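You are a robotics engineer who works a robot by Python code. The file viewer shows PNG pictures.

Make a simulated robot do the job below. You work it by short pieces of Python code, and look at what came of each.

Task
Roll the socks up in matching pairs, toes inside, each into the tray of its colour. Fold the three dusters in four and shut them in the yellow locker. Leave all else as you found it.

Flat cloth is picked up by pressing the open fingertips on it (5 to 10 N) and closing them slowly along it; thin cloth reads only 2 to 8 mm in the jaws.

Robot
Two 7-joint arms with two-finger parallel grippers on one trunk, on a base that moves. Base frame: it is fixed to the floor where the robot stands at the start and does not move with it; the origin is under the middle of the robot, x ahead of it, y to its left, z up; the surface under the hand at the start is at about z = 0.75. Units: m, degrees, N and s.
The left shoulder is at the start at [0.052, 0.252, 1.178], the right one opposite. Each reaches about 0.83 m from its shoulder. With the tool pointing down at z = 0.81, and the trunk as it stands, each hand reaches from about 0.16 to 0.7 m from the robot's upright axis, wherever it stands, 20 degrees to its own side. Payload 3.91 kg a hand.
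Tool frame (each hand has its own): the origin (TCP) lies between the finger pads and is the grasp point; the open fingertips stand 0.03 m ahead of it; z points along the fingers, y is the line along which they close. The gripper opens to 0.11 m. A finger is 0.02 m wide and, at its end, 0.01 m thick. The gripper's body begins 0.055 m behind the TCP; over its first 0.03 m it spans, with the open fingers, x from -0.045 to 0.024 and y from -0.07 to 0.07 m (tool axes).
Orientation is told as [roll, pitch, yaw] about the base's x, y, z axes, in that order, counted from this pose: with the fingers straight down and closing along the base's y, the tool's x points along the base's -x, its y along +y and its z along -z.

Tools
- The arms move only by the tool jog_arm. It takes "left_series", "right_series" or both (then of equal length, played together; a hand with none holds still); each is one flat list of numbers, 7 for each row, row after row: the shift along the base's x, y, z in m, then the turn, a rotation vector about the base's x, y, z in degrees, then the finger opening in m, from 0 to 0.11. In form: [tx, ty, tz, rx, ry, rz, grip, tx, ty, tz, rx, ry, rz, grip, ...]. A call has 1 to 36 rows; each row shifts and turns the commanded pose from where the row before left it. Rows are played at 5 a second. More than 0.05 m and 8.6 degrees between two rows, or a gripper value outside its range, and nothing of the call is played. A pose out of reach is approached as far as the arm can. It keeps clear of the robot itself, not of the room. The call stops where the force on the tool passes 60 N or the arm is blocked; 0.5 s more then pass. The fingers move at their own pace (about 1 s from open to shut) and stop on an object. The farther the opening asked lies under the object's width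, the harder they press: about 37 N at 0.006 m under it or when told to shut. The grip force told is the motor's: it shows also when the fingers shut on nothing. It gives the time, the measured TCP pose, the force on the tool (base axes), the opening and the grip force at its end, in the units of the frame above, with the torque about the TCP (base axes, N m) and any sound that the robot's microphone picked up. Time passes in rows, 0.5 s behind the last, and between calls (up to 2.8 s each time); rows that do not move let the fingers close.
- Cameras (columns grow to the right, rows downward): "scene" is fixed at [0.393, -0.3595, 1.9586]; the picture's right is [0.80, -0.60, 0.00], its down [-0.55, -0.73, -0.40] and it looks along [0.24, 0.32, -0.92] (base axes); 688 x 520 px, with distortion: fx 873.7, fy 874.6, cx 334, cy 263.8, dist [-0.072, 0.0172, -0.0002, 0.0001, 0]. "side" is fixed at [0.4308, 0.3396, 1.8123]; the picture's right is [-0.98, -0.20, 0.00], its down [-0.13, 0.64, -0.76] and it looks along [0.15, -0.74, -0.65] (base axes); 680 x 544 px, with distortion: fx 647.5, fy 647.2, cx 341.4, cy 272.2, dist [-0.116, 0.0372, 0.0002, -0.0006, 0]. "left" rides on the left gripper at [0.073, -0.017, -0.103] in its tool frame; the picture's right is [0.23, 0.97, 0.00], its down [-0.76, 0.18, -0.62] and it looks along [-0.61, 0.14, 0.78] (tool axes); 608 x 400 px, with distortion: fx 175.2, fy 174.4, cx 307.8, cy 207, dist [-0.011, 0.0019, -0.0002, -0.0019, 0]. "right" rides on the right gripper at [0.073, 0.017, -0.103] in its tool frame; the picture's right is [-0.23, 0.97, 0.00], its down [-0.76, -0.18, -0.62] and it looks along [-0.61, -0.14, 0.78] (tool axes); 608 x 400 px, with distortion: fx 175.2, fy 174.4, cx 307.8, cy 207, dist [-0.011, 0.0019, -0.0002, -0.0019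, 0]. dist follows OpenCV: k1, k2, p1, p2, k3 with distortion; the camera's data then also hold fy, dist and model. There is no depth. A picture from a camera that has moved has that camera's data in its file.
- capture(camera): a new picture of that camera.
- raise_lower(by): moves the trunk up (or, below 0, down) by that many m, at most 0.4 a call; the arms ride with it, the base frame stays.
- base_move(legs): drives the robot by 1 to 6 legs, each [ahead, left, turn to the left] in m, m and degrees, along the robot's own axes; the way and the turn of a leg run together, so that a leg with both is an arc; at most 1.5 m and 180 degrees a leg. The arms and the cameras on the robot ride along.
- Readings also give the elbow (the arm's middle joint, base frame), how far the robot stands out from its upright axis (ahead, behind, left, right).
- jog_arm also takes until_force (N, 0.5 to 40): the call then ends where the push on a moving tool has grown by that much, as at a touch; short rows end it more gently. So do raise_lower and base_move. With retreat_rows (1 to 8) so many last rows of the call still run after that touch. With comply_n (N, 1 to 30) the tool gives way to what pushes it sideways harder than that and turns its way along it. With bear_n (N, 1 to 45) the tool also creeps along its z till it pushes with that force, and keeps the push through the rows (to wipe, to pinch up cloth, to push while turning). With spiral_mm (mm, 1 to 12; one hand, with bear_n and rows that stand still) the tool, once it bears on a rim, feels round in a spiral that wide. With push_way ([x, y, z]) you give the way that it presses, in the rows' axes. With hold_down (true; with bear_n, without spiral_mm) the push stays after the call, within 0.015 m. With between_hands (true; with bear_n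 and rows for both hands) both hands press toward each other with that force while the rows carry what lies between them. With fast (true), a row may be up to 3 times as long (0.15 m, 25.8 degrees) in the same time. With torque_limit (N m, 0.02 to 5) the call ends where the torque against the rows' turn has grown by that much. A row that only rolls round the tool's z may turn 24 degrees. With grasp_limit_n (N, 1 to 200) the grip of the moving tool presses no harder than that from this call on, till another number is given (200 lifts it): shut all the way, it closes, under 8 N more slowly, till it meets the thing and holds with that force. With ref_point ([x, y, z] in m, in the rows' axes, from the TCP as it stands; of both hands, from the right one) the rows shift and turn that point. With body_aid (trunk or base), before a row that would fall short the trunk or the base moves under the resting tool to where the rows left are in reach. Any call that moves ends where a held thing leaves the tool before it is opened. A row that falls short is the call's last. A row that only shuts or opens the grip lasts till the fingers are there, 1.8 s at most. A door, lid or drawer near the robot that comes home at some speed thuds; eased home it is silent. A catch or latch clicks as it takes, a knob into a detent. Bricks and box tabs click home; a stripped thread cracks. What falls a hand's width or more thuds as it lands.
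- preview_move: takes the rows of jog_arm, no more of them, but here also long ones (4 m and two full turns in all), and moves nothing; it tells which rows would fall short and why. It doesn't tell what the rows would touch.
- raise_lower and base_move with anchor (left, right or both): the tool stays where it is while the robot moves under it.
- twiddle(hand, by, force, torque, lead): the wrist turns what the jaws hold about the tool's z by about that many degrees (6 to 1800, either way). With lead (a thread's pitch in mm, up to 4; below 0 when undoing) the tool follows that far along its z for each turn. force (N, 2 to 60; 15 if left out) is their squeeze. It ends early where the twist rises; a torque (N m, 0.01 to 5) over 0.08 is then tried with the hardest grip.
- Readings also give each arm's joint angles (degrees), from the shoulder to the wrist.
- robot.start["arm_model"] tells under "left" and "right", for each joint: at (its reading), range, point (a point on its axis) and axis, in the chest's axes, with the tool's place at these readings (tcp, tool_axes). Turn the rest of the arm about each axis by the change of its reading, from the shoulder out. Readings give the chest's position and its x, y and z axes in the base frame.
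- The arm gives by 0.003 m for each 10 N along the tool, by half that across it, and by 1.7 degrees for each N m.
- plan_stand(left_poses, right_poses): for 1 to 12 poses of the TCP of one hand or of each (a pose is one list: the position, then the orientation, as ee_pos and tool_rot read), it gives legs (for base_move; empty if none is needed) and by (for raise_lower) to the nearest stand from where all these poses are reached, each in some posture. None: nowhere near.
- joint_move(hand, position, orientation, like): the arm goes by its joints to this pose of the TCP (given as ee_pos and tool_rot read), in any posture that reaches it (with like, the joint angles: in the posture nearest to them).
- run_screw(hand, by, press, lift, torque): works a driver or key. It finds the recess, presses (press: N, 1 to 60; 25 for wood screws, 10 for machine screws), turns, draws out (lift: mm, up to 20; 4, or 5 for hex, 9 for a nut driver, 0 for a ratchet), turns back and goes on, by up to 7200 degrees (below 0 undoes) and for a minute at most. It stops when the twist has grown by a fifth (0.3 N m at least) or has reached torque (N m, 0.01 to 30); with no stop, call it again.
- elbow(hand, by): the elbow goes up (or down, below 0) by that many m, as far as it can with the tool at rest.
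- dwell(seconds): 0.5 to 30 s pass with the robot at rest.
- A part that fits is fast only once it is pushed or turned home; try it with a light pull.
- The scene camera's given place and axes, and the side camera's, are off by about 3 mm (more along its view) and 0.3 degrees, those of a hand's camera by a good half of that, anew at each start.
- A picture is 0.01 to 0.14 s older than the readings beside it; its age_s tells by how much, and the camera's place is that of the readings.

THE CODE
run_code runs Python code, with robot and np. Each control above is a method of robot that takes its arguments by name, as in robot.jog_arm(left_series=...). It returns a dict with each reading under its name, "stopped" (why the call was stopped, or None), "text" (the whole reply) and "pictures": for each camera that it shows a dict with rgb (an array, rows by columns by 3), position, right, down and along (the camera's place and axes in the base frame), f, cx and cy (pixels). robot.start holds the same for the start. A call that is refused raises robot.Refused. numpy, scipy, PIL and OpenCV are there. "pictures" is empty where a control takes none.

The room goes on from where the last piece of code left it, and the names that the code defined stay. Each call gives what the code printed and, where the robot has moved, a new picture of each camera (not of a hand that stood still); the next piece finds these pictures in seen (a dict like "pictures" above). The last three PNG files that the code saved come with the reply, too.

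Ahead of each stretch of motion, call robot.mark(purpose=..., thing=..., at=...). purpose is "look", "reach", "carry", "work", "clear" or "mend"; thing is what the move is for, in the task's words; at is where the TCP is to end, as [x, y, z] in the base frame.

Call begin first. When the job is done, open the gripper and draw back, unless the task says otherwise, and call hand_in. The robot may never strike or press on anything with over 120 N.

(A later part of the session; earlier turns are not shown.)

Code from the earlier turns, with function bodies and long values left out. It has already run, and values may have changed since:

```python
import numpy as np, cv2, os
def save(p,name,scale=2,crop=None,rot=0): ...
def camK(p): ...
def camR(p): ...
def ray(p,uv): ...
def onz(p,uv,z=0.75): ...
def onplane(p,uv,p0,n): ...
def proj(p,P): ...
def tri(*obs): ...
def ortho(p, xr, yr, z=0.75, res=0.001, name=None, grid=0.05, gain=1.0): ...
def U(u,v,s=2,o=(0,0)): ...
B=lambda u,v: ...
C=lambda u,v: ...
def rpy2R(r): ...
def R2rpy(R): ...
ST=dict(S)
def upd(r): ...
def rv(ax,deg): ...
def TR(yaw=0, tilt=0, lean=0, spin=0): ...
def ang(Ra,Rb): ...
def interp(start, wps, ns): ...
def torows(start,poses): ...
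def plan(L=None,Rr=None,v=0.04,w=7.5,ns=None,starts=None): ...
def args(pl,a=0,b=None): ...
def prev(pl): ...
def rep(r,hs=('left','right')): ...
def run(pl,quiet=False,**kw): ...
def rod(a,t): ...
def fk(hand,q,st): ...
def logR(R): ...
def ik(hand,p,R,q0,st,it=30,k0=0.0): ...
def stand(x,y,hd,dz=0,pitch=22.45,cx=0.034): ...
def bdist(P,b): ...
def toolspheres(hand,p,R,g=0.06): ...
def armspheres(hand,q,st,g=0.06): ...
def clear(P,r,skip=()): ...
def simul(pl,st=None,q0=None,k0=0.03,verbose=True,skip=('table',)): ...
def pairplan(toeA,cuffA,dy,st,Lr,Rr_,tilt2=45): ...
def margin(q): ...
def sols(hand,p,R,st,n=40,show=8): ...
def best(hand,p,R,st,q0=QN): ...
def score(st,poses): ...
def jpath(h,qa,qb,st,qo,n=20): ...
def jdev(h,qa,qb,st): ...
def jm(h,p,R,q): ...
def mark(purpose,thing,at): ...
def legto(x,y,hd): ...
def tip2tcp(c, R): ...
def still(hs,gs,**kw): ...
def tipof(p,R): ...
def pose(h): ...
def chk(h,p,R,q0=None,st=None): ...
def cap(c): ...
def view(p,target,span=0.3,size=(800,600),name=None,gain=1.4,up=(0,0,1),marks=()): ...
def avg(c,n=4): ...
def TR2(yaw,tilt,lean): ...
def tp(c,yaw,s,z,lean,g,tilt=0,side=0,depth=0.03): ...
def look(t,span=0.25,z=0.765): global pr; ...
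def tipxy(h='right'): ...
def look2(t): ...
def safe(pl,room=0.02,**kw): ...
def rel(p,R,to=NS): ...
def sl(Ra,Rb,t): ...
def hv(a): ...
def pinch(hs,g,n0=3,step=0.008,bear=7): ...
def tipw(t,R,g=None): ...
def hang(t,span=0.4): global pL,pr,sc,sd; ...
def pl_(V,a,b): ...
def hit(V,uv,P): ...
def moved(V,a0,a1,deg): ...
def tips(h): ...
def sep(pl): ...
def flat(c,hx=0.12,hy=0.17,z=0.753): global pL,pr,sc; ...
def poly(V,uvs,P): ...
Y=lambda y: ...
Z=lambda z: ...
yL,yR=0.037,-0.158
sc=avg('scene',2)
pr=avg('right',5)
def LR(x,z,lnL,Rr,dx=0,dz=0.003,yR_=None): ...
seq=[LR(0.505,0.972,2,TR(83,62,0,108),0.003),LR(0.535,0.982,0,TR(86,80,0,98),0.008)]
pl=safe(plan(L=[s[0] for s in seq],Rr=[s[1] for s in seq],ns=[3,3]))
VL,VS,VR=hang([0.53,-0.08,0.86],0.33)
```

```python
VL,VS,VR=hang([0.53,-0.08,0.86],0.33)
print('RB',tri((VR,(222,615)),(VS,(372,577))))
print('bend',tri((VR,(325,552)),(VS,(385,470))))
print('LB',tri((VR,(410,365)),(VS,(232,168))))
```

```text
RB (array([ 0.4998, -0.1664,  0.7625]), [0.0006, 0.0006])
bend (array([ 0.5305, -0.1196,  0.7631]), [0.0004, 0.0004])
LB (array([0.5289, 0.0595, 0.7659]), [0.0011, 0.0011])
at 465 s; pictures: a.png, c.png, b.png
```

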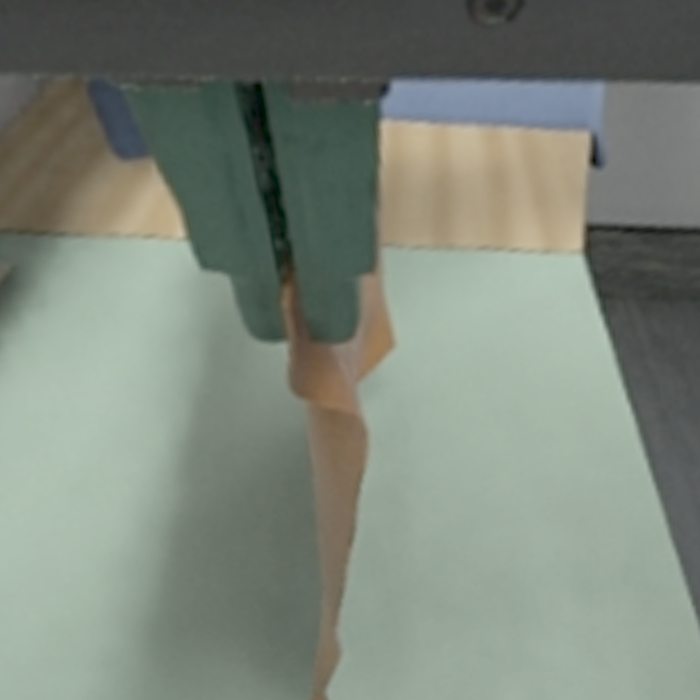

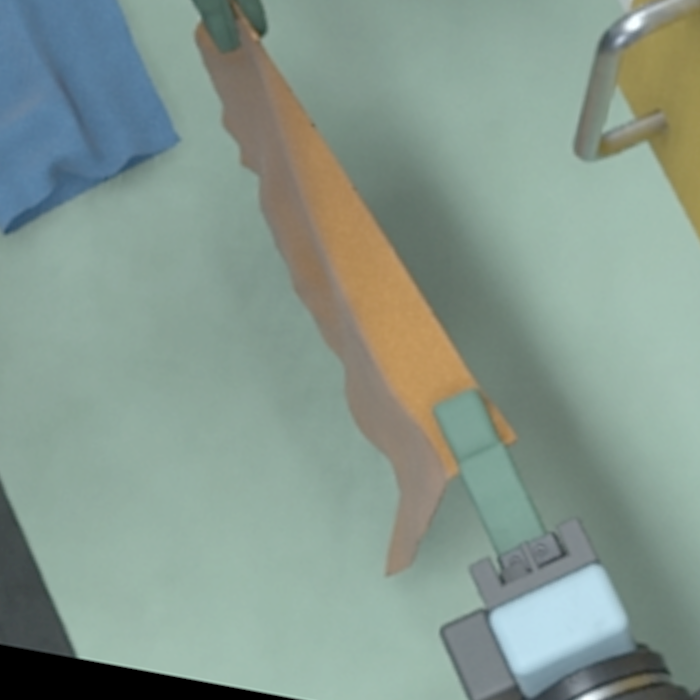

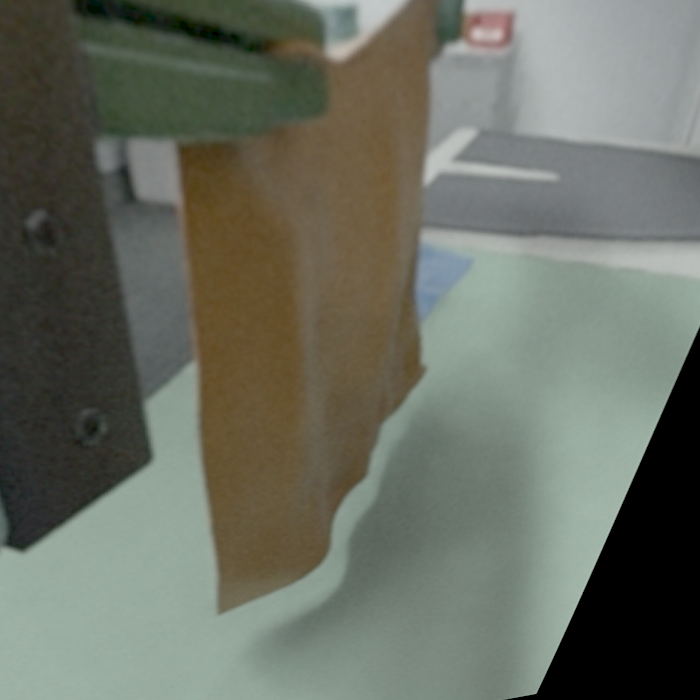

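```python
seq=[LR(0.529,0.974,0,TR(86,80,0,97),0.009,-0.002),LR(0.506,0.967,2,TR(86,80,0,96),0.005,-0.003),LR(0.478,0.951,5,TR(86,78,0,96),0.004,0.0)]
pl=safe(plan(L=[s[0] for s in seq],Rr=[s[1] for s in seq],ns=[2,3,3]));simul(pl)
mark('work','orange duster, first fold',seq[-1][1][0])
run(pl)
pr=avg('right',3);sc=avg('scene',2)
VR=view(pr,[0.51,-0.10,0.77],0.3,size=(700,600),gain=2,name='b.png');ortho(sc,(0.42,0.60),(-0.22,0.09),z=0.755,res=0.0004,grid=0.02,gain=1.6,name='c.png');
```

```text
{'left err': (np.float64(0.0), 7), 'left room': (0.072, 'shelf', 0), 'left table': (0.269, 7), 'right err': (np.float64(0.0), 7), 'right room': (0.042, 'locker', 0), 'right table': (0.139, 5), 'arms': (0.213, 0)}
1 left [ 96.  26. -72. 113.  83. -84.  -7.] el [0.46 0.41 1.1 ]
1 right [  31.   42.   -6.  107.  119.  -74. -166.] el [ 0.23 -0.44  0.94]
4 left [ 95.  27. -73. 116.  84. -83.  -4.] el [0.46 0.41 1.1 ]
4 right [  25.   37.    2.  111.  115.  -79. -163.] el [ 0.2  -0.42  0.92]
7 left [ 93.  28. -74. 119.  84. -82.  -1.] el [0.45 0.42 1.09]
7 right [  19.   34.    7.  116.  111.  -82. -162.] el [ 0.17 -0.41  0.91]
{'left err': (np.float64(0.0), 7), 'left room': (0.072, 'shelf', 0), 'left table': (0.269, 7), 'right err': (np.float64(0.0), 7), 'right room': (0.042, 'locker', 0), 'right table': (0.139, 5), 'arms': (0.213, 0)}
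t 467.1 stopped: None
  left [0.4798 0.0484 0.978 ] [-5.3, -21.9, -87.7] F [0.2, 0.1, -0.1] gap 0.002 18.7 q [91.3, 27.4, -72.5, 119.6, 82.6, -83.4, -0.7] el [0.4531, 0.416, 1.079]
  right [ 0.4796 -0.1876  0.9566] [-78.2, 5.9, 177.6] F [2.3, -0.8, 2.4] gap 0.002 37.0 q [17.9, 44.6, -0.3, 115.9, 118.6, -71.8, -167.0] el [0.1731, -0.4491, 0.9419]
  >> left joints allow a turn about the tool's z of: [170.0, -170.0]
  >> right joints allow a turn about the tool's z of: [360.0, -10.0]
  wall 7.5
at 467 s; pictures: scene, right, left, side, b.png, c.png
```

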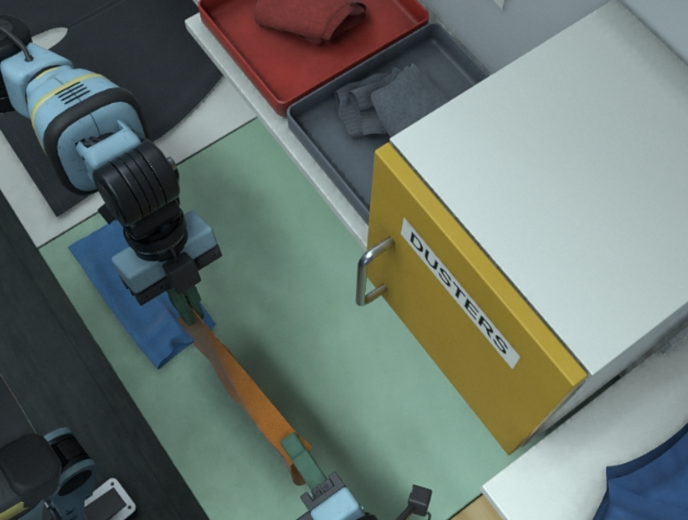

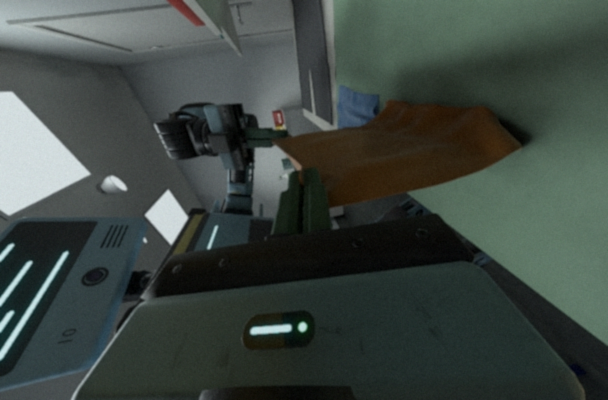

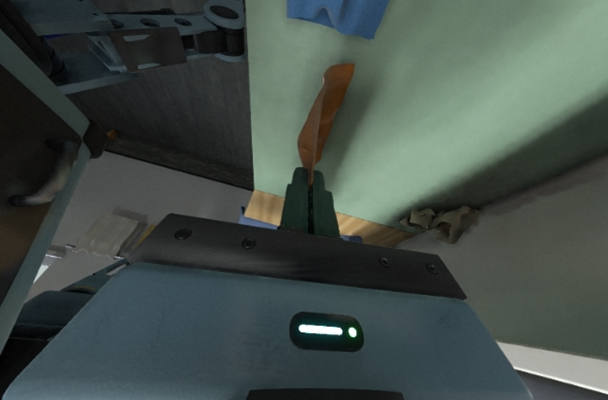

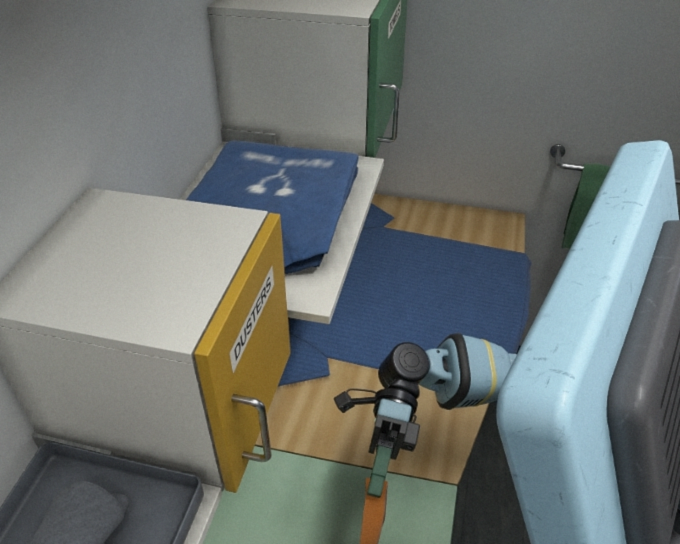

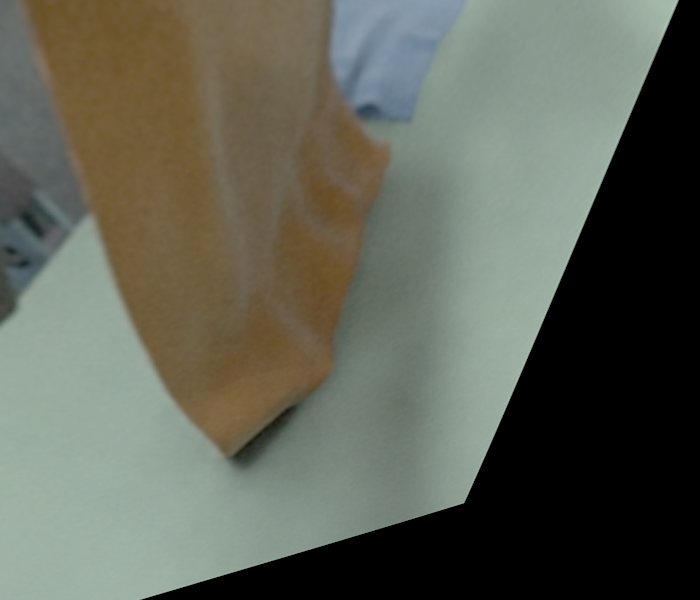

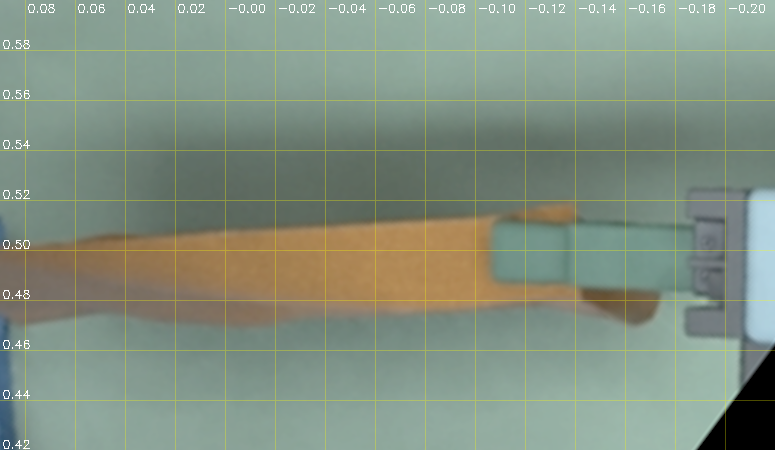

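```python
pr=avg('right',8);pL=avg('left',6);sc=avg('scene',4)
V9=view(pr,[0.49,-0.15,0.76],0.11,size=(700,600),gain=2.6,name='b.png')
V10=view(pL,[0.47,-0.13,0.76],0.16,size=(700,600),gain=1.8,name='a.png')
V11=view(sc,[0.48,-0.15,0.76],0.12,size=(700,600),gain=1.8,name='c.png')
poly(VR,[(390,145),(360,255),(333,372),(230,458)],Z(0.753))
```

```text
[[ 0.506  0.052  0.753]
 [ 0.506 -0.051  0.753]
 [ 0.508 -0.127  0.753]
 [ 0.478 -0.174  0.753]] 0.235
at 468 s; pictures: b.png, a.png, c.png
```

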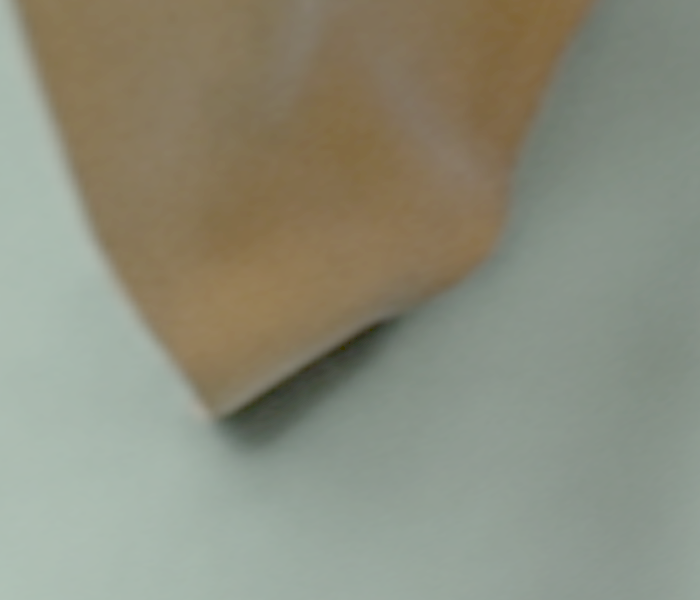

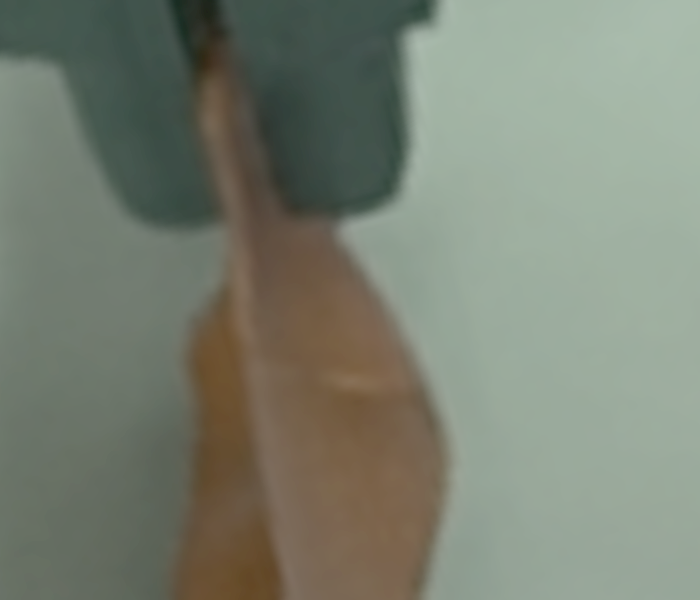

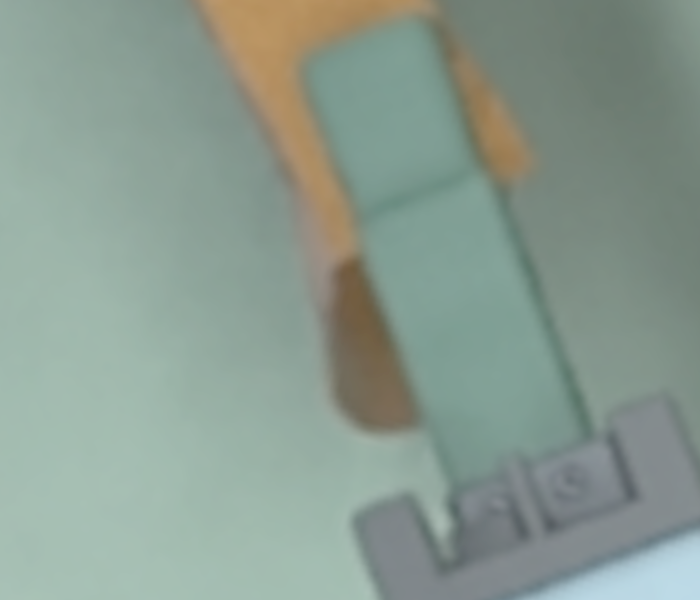

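```python
def selfm(h,p,R,q0,n=40,step=0.06):
    out=[];q,e=ik(h,p,R,np.array(q0,float),ST,it=60)
    prevn=None
    for i in range(n):
        t,Rt,pts,axs=fk(h,q,ST);J=np.r_[np.cross(axs,t-pts).T,0.3*axs.T];nv=np.linalg.svd(J)[2][-1]
        if prevn is None:
            if fk(h,q+np.degrees(0.01*nv),ST)[2][3][2]<pts[3][2]: nv=-nv
        elif nv@prevn<0: nv=-nv
        prevn=nv;out.append((q.copy(),pts[3].copy(),e))
        q,e=ik(h,p,R,q+np.degrees(step*nv),ST,it=20)
    return out
for hd,tl in((86,50),(76,50),(76,62),(70,70)):
    p,R,_=tipw([0.53,-0.158,0.985],TR(hd,tl,0,60));print(hd,tl)
    for q,el,e in selfm('right',p,R,[30,50,-10,115,100,-70,-110],n=36,step=0.08)[::4]: print('  ',q.round(),'q7(spin0)=',round(q[6]+60),el.round(2),round(e,3))
```

```text
86 50
   [  47.   52.  -17.  119.  100.  -81. -103.] q7(spin0)= -43 [ 0.28 -0.47  1.  ] 0.0
   [  53.   60.  -27.  119.  105.  -72. -105.] q7(spin0)= -45 [ 0.28 -0.5   1.04] 0.0
   [  62.   66.  -39.  119.  110.  -65. -108.] q7(spin0)= -48 [ 0.28 -0.51  1.08] 0.0
   [  72.   70.  -52.  119.  114.  -59. -110.] q7(spin0)= -50 [ 0.28 -0.52  1.1 ] 0.0
   [  83.   72.  -66.  119.  118.  -55. -113.] q7(spin0)= -53 [ 0.28 -0.52  1.13] 0.0
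   [  94.   73.  -79.  119.  121.  -52. -115.] q7(spin0)= -55 [ 0.28 -0.53  1.15] 0.0
   [ 106.   73.  -92.  119.  125.  -49. -118.] q7(spin0)= -58 [ 0.29 -0.53  1.16] 0.0
   [ 117.   73. -105.  119.  129.  -46. -121.] q7(spin0)= -61 [ 0.29 -0.52  1.18] 0.0
   [ 128.   71. -118.  119.  133.  -43. -124.] q7(spin0)= -64 [ 0.29 -0.52  1.2 ] 0.0
76 50
   [ 42.  55. -14. 125.  94. -74. -93.] q7(spin0)= -33 [ 0.26 -0.48  1.  ] 0.0
   [ 48.  63. -24. 125.  99. -64. -94.] q7(spin0)= -34 [ 0.26 -0.51  1.05] 0.0
   [ 57.  69. -36. 125. 103. -57. -96.] q7(spin0)= -36 [ 0.26 -0.52  1.08] 0.0
   [ 67.  73. -49. 125. 106. -52. -98.] q7(spin0)= -38 [ 0.26 -0.53  1.11] 0.0
   [ 79.  75. -63. 125. 109. -48. -99.] q7(spin0)= -39 [ 0.26 -0.53  1.13] 0.0
   [  90.   76.  -76.  125.  112.  -45. -101.] q7(spin0)= -41 [ 0.26 -0.53  1.15] 0.0
   [ 102.   76.  -89.  125.  114.  -42. -103.] q7(spin0)= -43 [ 0.27 -0.53  1.16] 0.0
   [ 114.   76. -103.  125.  117.  -39. -105.] q7(spin0)= -45 [ 0.27 -0.53  1.18] 0.0
   [ 126.   75. -116.  125.  121.  -36. -107.] q7(spin0)= -47 [ 0.27 -0.53  1.19] 0.0
76 62
   [  31.   51.   -6.  123.  101.  -67. -104.] q7(spin0)= -44 [ 0.22 -0.47  0.98] 0.0
   [  35.   61.  -14.  123.  108.  -57. -107.] q7(spin0)= -47 [ 0.23 -0.5   1.02] 0.0
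   [  41.   69.  -25.  123.  114.  -49. -111.] q7(spin0)= -51 [ 0.23 -0.52  1.06] 0.0
   [  50.   74.  -38.  123.  119.  -44. -115.] q7(spin0)= -55 [ 0.23 -0.53  1.09] 0.0
   [  61.   76.  -51.  123.  124.  -40. -118.] q7(spin0)= -58 [ 0.24 -0.53  1.11] 0.0
   [  72.   78.  -64.  123.  128.  -37. -121.] q7(spin0)= -61 [ 0.24 -0.54  1.13] 0.0
   [  84.   79.  -77.  123.  131.  -35. -124.] q7(spin0)= -64 [ 0.25 -0.54  1.14] 0.0
   [  96.   79.  -90.  123.  135.  -34. -127.] q7(spin0)= -67 [ 0.25 -0.54  1.15] 0.0
   [ 108.   79. -103.  123.  138.  -32. -130.] q7(spin0)= -70 [ 0.25 -0.54  1.17] 0.0
70 70
   [  22.   49.   -0.  125.  102.  -59. -107.] q7(spin0)= -47 [ 0.19 -0.47  0.96] 0.0
   [  23.   59.   -7.  125.  109.  -48. -110.] q7(spin0)= -50 [ 0.19 -0.5   1.01] 0.0
   [  27.   68.  -16.  125.  117.  -39. -116.] q7(spin0)= -56 [ 0.2  -0.52  1.05] 0.0
   [  34.   74.  -27.  125.  125.  -33. -122.] q7(spin0)= -62 [ 0.21 -0.53  1.08] 0.0
   [  44.   78.  -39.  125.  132.  -30. -127.] q7(spin0)= -67 [ 0.22 -0.54  1.11] 0.0
   [  55.   80.  -51.  125.  137.  -28. -132.] q7(spin0)= -72 [ 0.22 -0.54  1.12] 0.0
   [  66.   81.  -64.  125.  142.  -26. -136.] q7(spin0)= -76 [ 0.23 -0.54  1.13] 0.0
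   [  78.   82.  -77.  125.  146.  -25. -140.] q7(spin0)= -80 [ 0.23 -0.54  1.14] 0.0
   [  90.   82.  -89.  125.  151.  -24. -144.] q7(spin0)= -84 [ 0.23 -0.54  1.15] 0.0
at 468 s; pictures: none, as the robot has not moved
```

```python
seq=[(tipw([0.51,0.037,0.975],TR2(-93,22,-2),0),tipw([0.495,-0.157,0.975],TR(94,81,0,90),0)),(tipw([0.555,0.033,0.988],TR2(-100,22,3),0),tipw([0.515,-0.158,0.986],TR(103,85,0,84),0))]
pl=plan(L=[s[0] for s in seq],Rr=[s[1] for s in seq],ns=[3,3]);simul(pl);print(sep(pl))
```

```text
2 left [ 95.  26. -72. 114.  86. -84.  -8.] el [0.46 0.41 1.1 ]
2 right [  28.   39.   -1.  109.  120.  -84. -159.] el [ 0.22 -0.42  0.92]
5 left [ 98.  25. -71. 106.  86. -84. -22.] el [0.47 0.4  1.11]
5 right [  39.   34.   -5.   98.  123.  -96. -154.] el [ 0.27 -0.4   0.92]
{'left err': (np.float64(0.0), 5), 'left room': (0.052, 'shelf', 5), 'left table': (0.275, 0), 'right err': (np.float64(0.0), 5), 'right room': (0.046, 'locker', 5), 'right table': (0.127, 5), 'arms': (0.212, 4)}
[0.195, 0.194, 0.195, 0.195, 0.195, 0.195]
at 468 s; pictures: none, as the robot has not moved
```

```python
mark('mend','orange duster, tucked corner',seq[-1][1][0])
run(safe(pl))
for i in range(14): cap('scene')
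VL,VS,VR=hang([0.53,-0.08,0.86],0.33)
```

```text
{'left err': (np.float64(0.0), 5), 'left room': (0.052, 'shelf', 5), 'left table': (0.275, 0), 'right err': (np.float64(0.0), 5), 'right room': (0.046, 'locker', 5), 'right table': (0.127, 5), 'arms': (0.212, 4)}
t 469.4 stopped: None
  left [0.5552 0.0436 1.0163] [3.2, -22.0, -101.2] F [-0.4, -0.8, -0.1] gap 0.002 18.1 q [96.8, 24.0, -69.5, 105.9, 85.5, -85.6, -22.1] el [0.468, 0.3982, 1.1071]
  right [ 0.5218 -0.1858  0.9892] [-84.7, -5.8, -168.0] F [2.6, 0.0, 1.7] gap 0.002 36.9 q [39.8, 41.1, -12.3, 98.2, 128.7, -88.8, -158.7] el [0.2661, -0.4299, 0.9461]
  >> left joints allow a turn about the tool's z of: [150.0, -190.0]
  >> right joints allow a turn about the tool's z of: [360.0, -20.0]
  wall 7.2
at 470 s; pictures: scene, right, left, side, a.png, c.png, b.png
```

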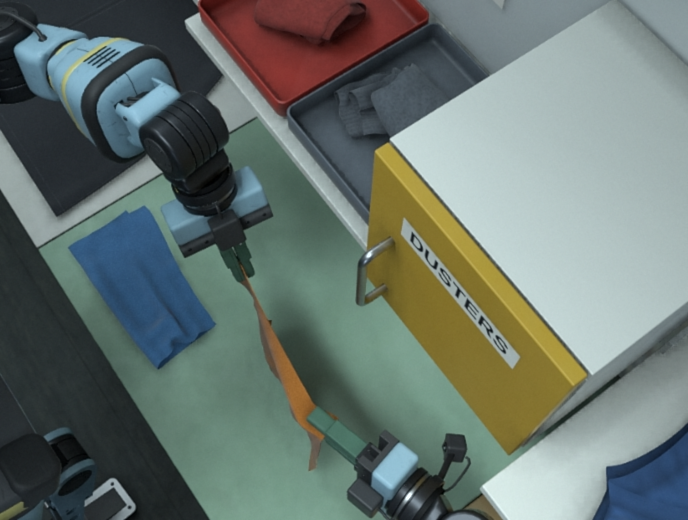

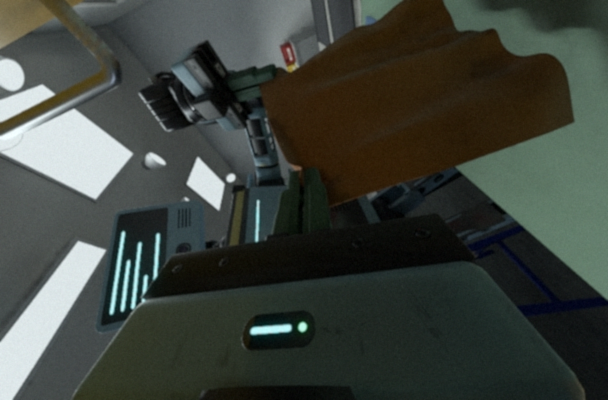

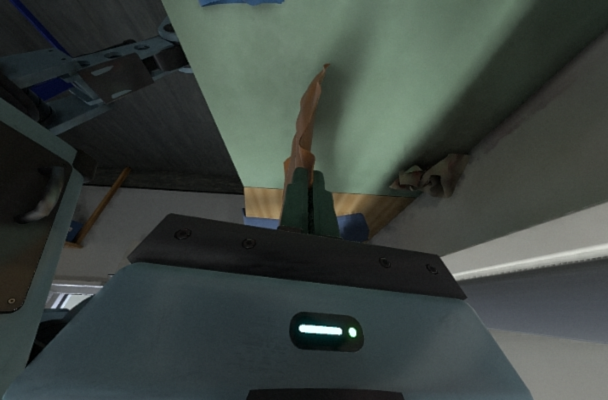

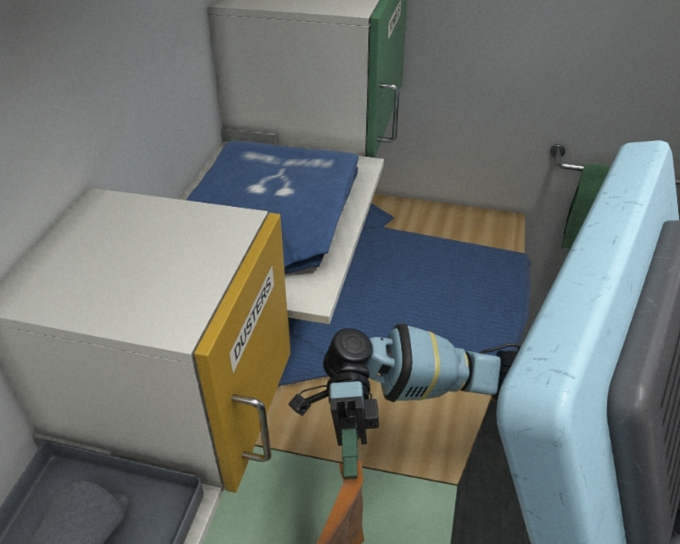

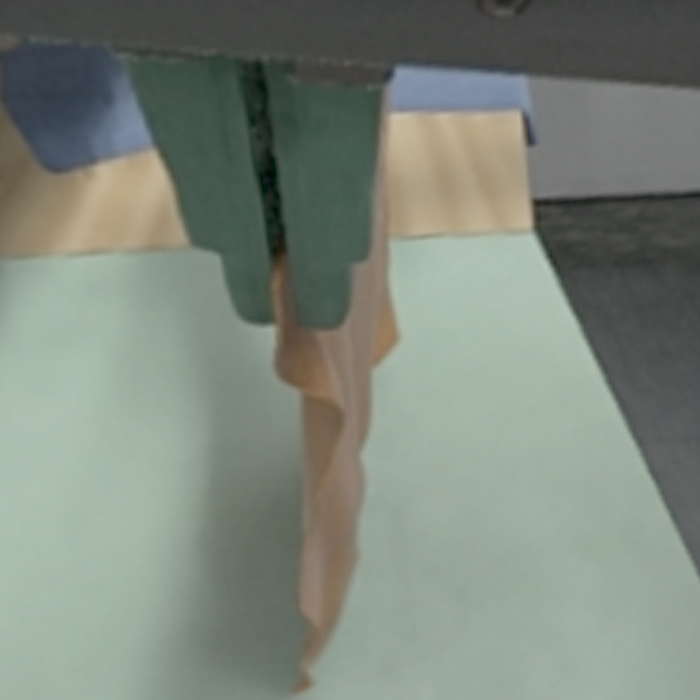

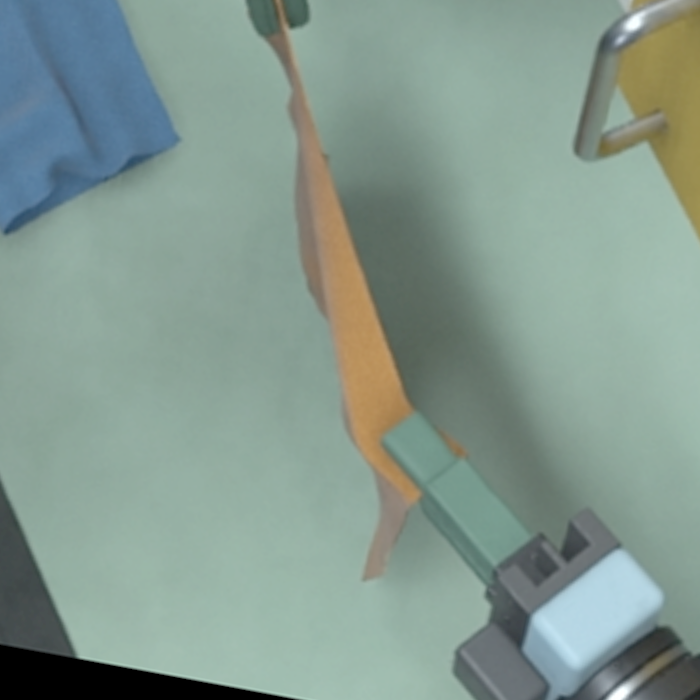

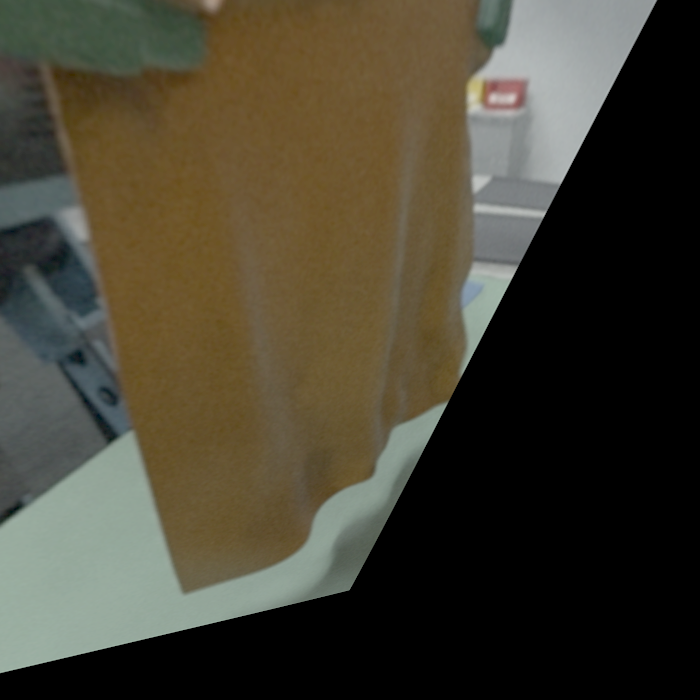

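```python
print('RB',tri((VR,(185,594)),(VS,(363,580))),tri((VR,(185,594)),(VL,(400,340))))
for uv in((260,572),(305,545),(320,505),(372,478),(395,427),(445,402)): print(uv,onz(VR,uv,0.77).round(3))
print('LB',tri((VL,(293,693)),(VS,(328,157))))
```

```text
RB (array([ 0.4932, -0.1696,  0.7787]), [0.0018, 0.0018]) (array([ 0.4896, -0.1706,  0.7772]), [0.0018, 0.0018])
(260, 572) [ 0.512 -0.144  0.77 ]
(305, 545) [ 0.524 -0.122  0.77 ]
(320, 505) [ 0.519 -0.095  0.77 ]
(372, 478) [ 0.537 -0.064  0.77 ]
(395, 427) [ 0.534 -0.013  0.77 ]
(445, 402) [0.557 0.028 0.77 ]
LB (array([0.5711, 0.0401, 0.7772]), [0.0047, 0.0047])
at 470 s; pictures: none, as the robot has not moved
```

```python
seq=[(tipw([0.53,0.038,0.955],TR2(-98,22,0),0),tipw([0.503,-0.150,0.99],TR(103,85,0,84),0)),
     (tipw([0.485,0.042,0.925],TR2(-96,22,-4),0),tipw([0.468,-0.146,0.968],TR(103,84,0,84),0)),
     (tipw([0.445,0.040,0.90],TR2(-93,22,-8),0),tipw([0.432,-0.151,0.93],TR(100,78,0,85),0))]
pl=safe(plan(L=[s[0] for s in seq],Rr=[s[1] for s in seq],ns=[2,2,2]));print(sep(pl))
mark('work','orange duster, first fold',seq[-1][1][0])
run(pl)
pr=avg('right',3);sc=avg('scene',2)
VR=view(pr,[0.49,-0.10,0.77],0.3,size=(700,600),gain=2,name='b.png');ortho(sc,(0.38,0.60),(-0.22,0.11),z=0.755,res=0.0004,grid=0.02,gain=1.6,name='c.png');
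```

```text
{'left err': (np.float64(0.0), 5), 'left room': (0.056, 'shelf', 0), 'left table': (0.215, 5), 'right err': (np.float64(0.0), 5), 'right room': (0.045, 'rshelf', 0), 'right table': (0.131, 5), 'arms': (0.204, 3)}
[0.192, 0.193, 0.194, 0.194, 0.193, 0.194]
t 471.8 stopped: None
  left [0.4499 0.052  0.9277] [-8.5, -21.7, -89.9] F [-0.1, 0.7, 0.3] gap 0.002 18.3 q [85.4, 28.7, -76.3, 121.4, 79.3, -80.7, -3.6] el [0.437, 0.423, 1.0492]
  right [ 0.4366 -0.1805  0.9355] [-78.0, -5.2, -170.8] F [2.3, -1.0, 1.6] gap 0.002 36.8 q [18.7, 47.0, -6.3, 114.1, 122.9, -80.7, -163.8] el [0.1769, -0.457, 0.949]
  >> left joints allow a turn about the tool's z of: [170.0, -190.0]
  >> right joints allow a turn about the tool's z of: [360.0, -20.0]
  wall 5.4
at 472 s; pictures: scene, right, left, side, b.png, c.png
```

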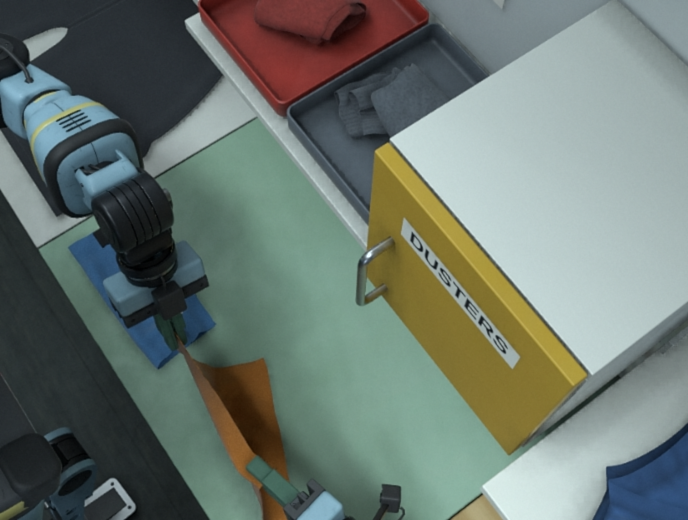

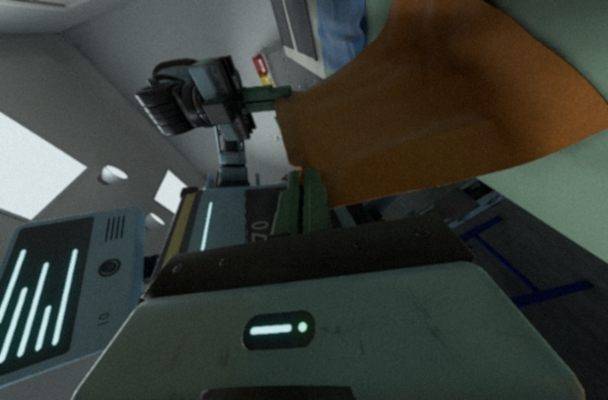

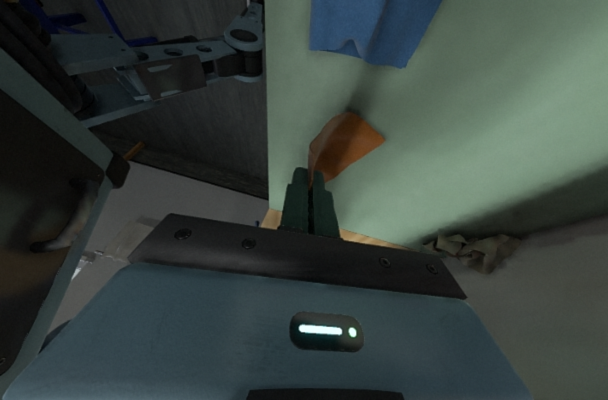

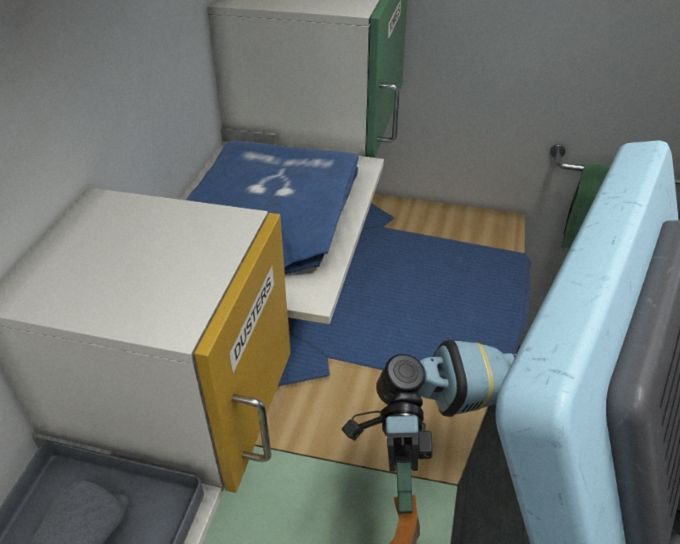

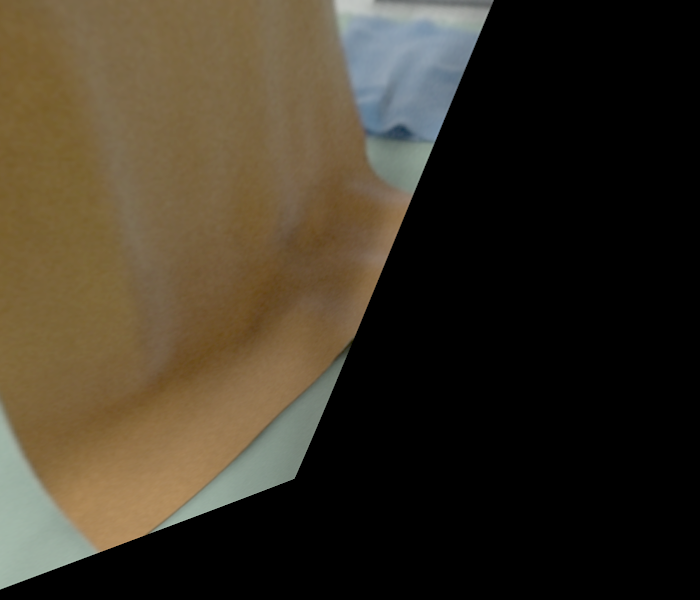

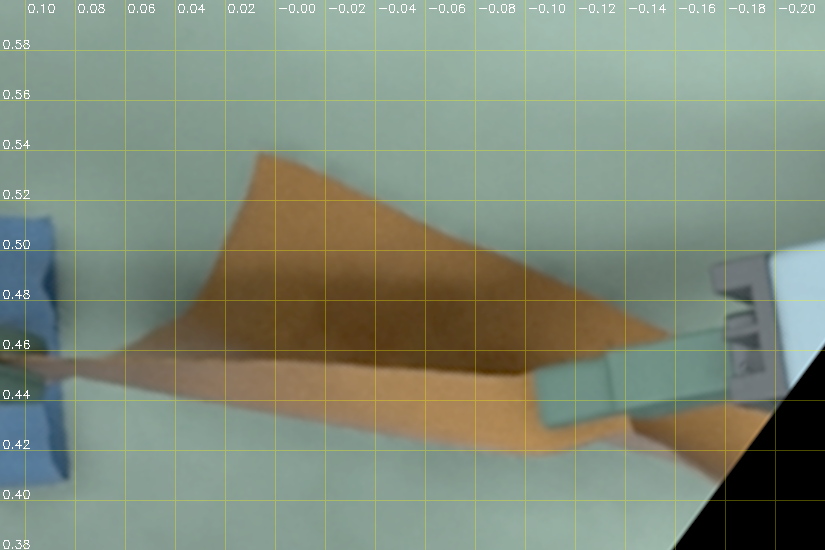

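```python
pL=avg('left',3)
print(onz(pL,(385,138),0.753), [onz(pr,uv,0.753).round(3) for uv in((607,105),(560,62),(520,32),(607,128),(560,155))])
u=hv(156);v=hv(66);LB=np.array([0.535,-0.002,0]);RB=LB-0.243*v
def OL(s,z,ln,off=0.014): return tipw(LB-off*v+s*u+[0,0,z],TR2(-114,22,-ln),0)
def OR(s,z,hd,tl,sp,off=0.032): return tipw(RB+off*v+s*u+[0,0,z],TR(hd,tl,0,sp),0)
WL=[OL(0.115,0.875,10,0.005),OL(0.135,0.85,14)];WR=[OR(0.082,0.893,88,64,90,0.045),OR(0.133,0.857,74,48,96)]
pl=plan(L=WL,Rr=WR,ns=[4,4]);simul(pl);print(sep(pl))
r=robot.preview_move(**args(pl,0,36));print(r['text'][:500])
```

```text
[0.53779608 0.00363952 0.753     ] [array([ 0.442, -0.206,  0.753]), array([ 0.46 , -0.174,  0.753]), array([ 0.474, -0.142,  0.753]), array([ 0.431, -0.214,  0.753]), array([ 0.408, -0.206,  0.753])]
3 left [ 86.  25. -80. 115.  86. -83. -26.] el [0.44 0.4  1.04]
3 right [  -4.   45.    8.  132.  103.  -71. -159.] el [ 0.08 -0.45  0.96]
7 left [ 83.  25. -83. 114.  86. -82. -25.] el [0.44 0.4  1.03]
7 right [ -24.   46.    9.  143.   71.  -59. -144.] el [ 0.02 -0.46  1.  ]
{'left err': (np.float64(0.0), 7), 'left room': (0.128, 'shelf', 3), 'left table': (0.157, 7), 'right err': (np.float64(0.08), 7), 'right room': (0.125, 'rshelf', 0), 'right table': (0.093, 7), 'arms': (0.206, 3)}
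[0.195, 0.195, 0.196, 0.197, 0.197, 0.198, 0.197, 0.197]
right hand would fall short: row 7, 8 (row 7: joint 4 at its end (1 is at the shoulder); short by 0.006 m and 2.0 degrees; the last pose is in reach with the trunk moved by 0.05 m; with body_aid the robot looks for a place from which the rows are in reach)
at 472 s; pictures: scene, side
```

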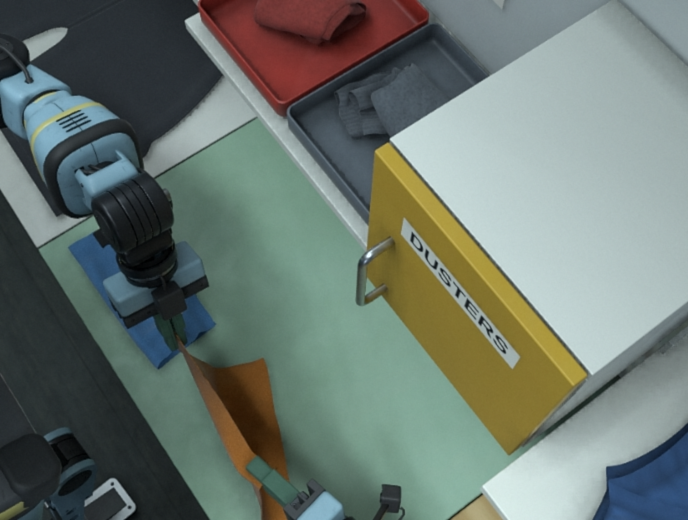

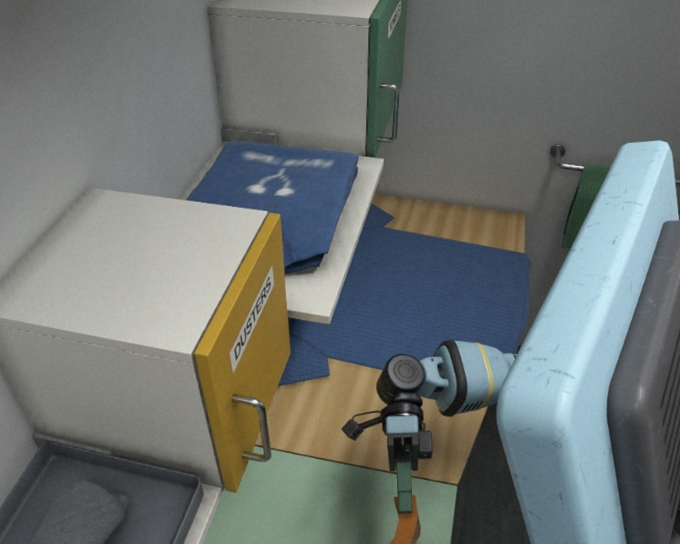

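```python
LB=np.array([0.536,0.001,0]);RB=np.array([0.436,-0.219,0]);v=(LB-RB)/np.linalg.norm(LB-RB);u=np.array([-v[1],v[0],0]);print(v,np.linalg.norm(LB-RB))
WL=[OL(0.115,0.875,10,0.007),OL(0.133,0.851,14)];WR=[OR(0.082,0.893,94,70,86,0.043),OR(0.131,0.858,88,62,88,0.031)]
pl=safe(plan(L=WL,Rr=WR,ns=[4,4]));simul(pl);print(sep(pl))
r=robot.preview_move(**args(pl,0,36));print(r['text'][:300]);assert 'every row' in r['text']
run(pl)
flat([0.45,-0.08],0.14,0.17)
```

```text
[0.41380294 0.91036648 0.        ] 0.24166091947189144
{'left err': (np.float64(0.0), 7), 'left room': (0.127, 'shelf', 3), 'left table': (0.158, 7), 'right err': (np.float64(0.0), 7), 'right room': (0.126, 'rshelf', 0), 'right table': (0.091, 7), 'arms': (0.206, 3)}
3 left [ 86.  26. -80. 115.  86. -83. -26.] el [0.44 0.41 1.04]
3 right [   1.   42.    5.  126.  109.  -78. -161.] el [ 0.1  -0.44  0.94]
7 left [ 83.  25. -82. 114.  86. -82. -26.] el [0.44 0.4  1.03]
7 right [ -15.   39.    9.  136.   95.  -72. -162.] el [ 0.03 -0.43  0.96]
{'left err': (np.float64(0.0), 7), 'left room': (0.127, 'shelf', 3), 'left table': (0.158, 7), 'right err': (np.float64(0.0), 7), 'right room': (0.126, 'rshelf', 0), 'right table': (0.091, 7), 'arms': (0.206, 3)}
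[0.195, 0.194, 0.195, 0.195, 0.196, 0.196, 0.196, 0.197]
every row is in reach
t 474.5 stopped: None
  left [0.4201 0.0502 0.8777] [-14.9, -21.6, -108.5] F [0.1, 0.8, 0.0] gap 0.002 18.5 q [82.1, 25.0, -81.1, 114.0, 85.6, -83.1, -26.2] el [0.4351, 0.402, 1.026]
  right [ 0.3286 -0.1631  0.8724] [-61.9, -1.5, 177.1] F [2.8, 0.1, 2.0] gap 0.002 37.2 q [-16.9, 49.5, 5.1, 136.3, 98.6, -60.4, -163.3] el [0.049, -0.4711, 0.9951]
  >> left joints allow a turn about the tool's z of: [140.0, -200.0]
  >> right joints allow a turn about the tool's z of: [360.0, -10.0]
  wall 7.6
at 475 s; pictures: scene, right, left, side, a.png, b.png, c.png
```

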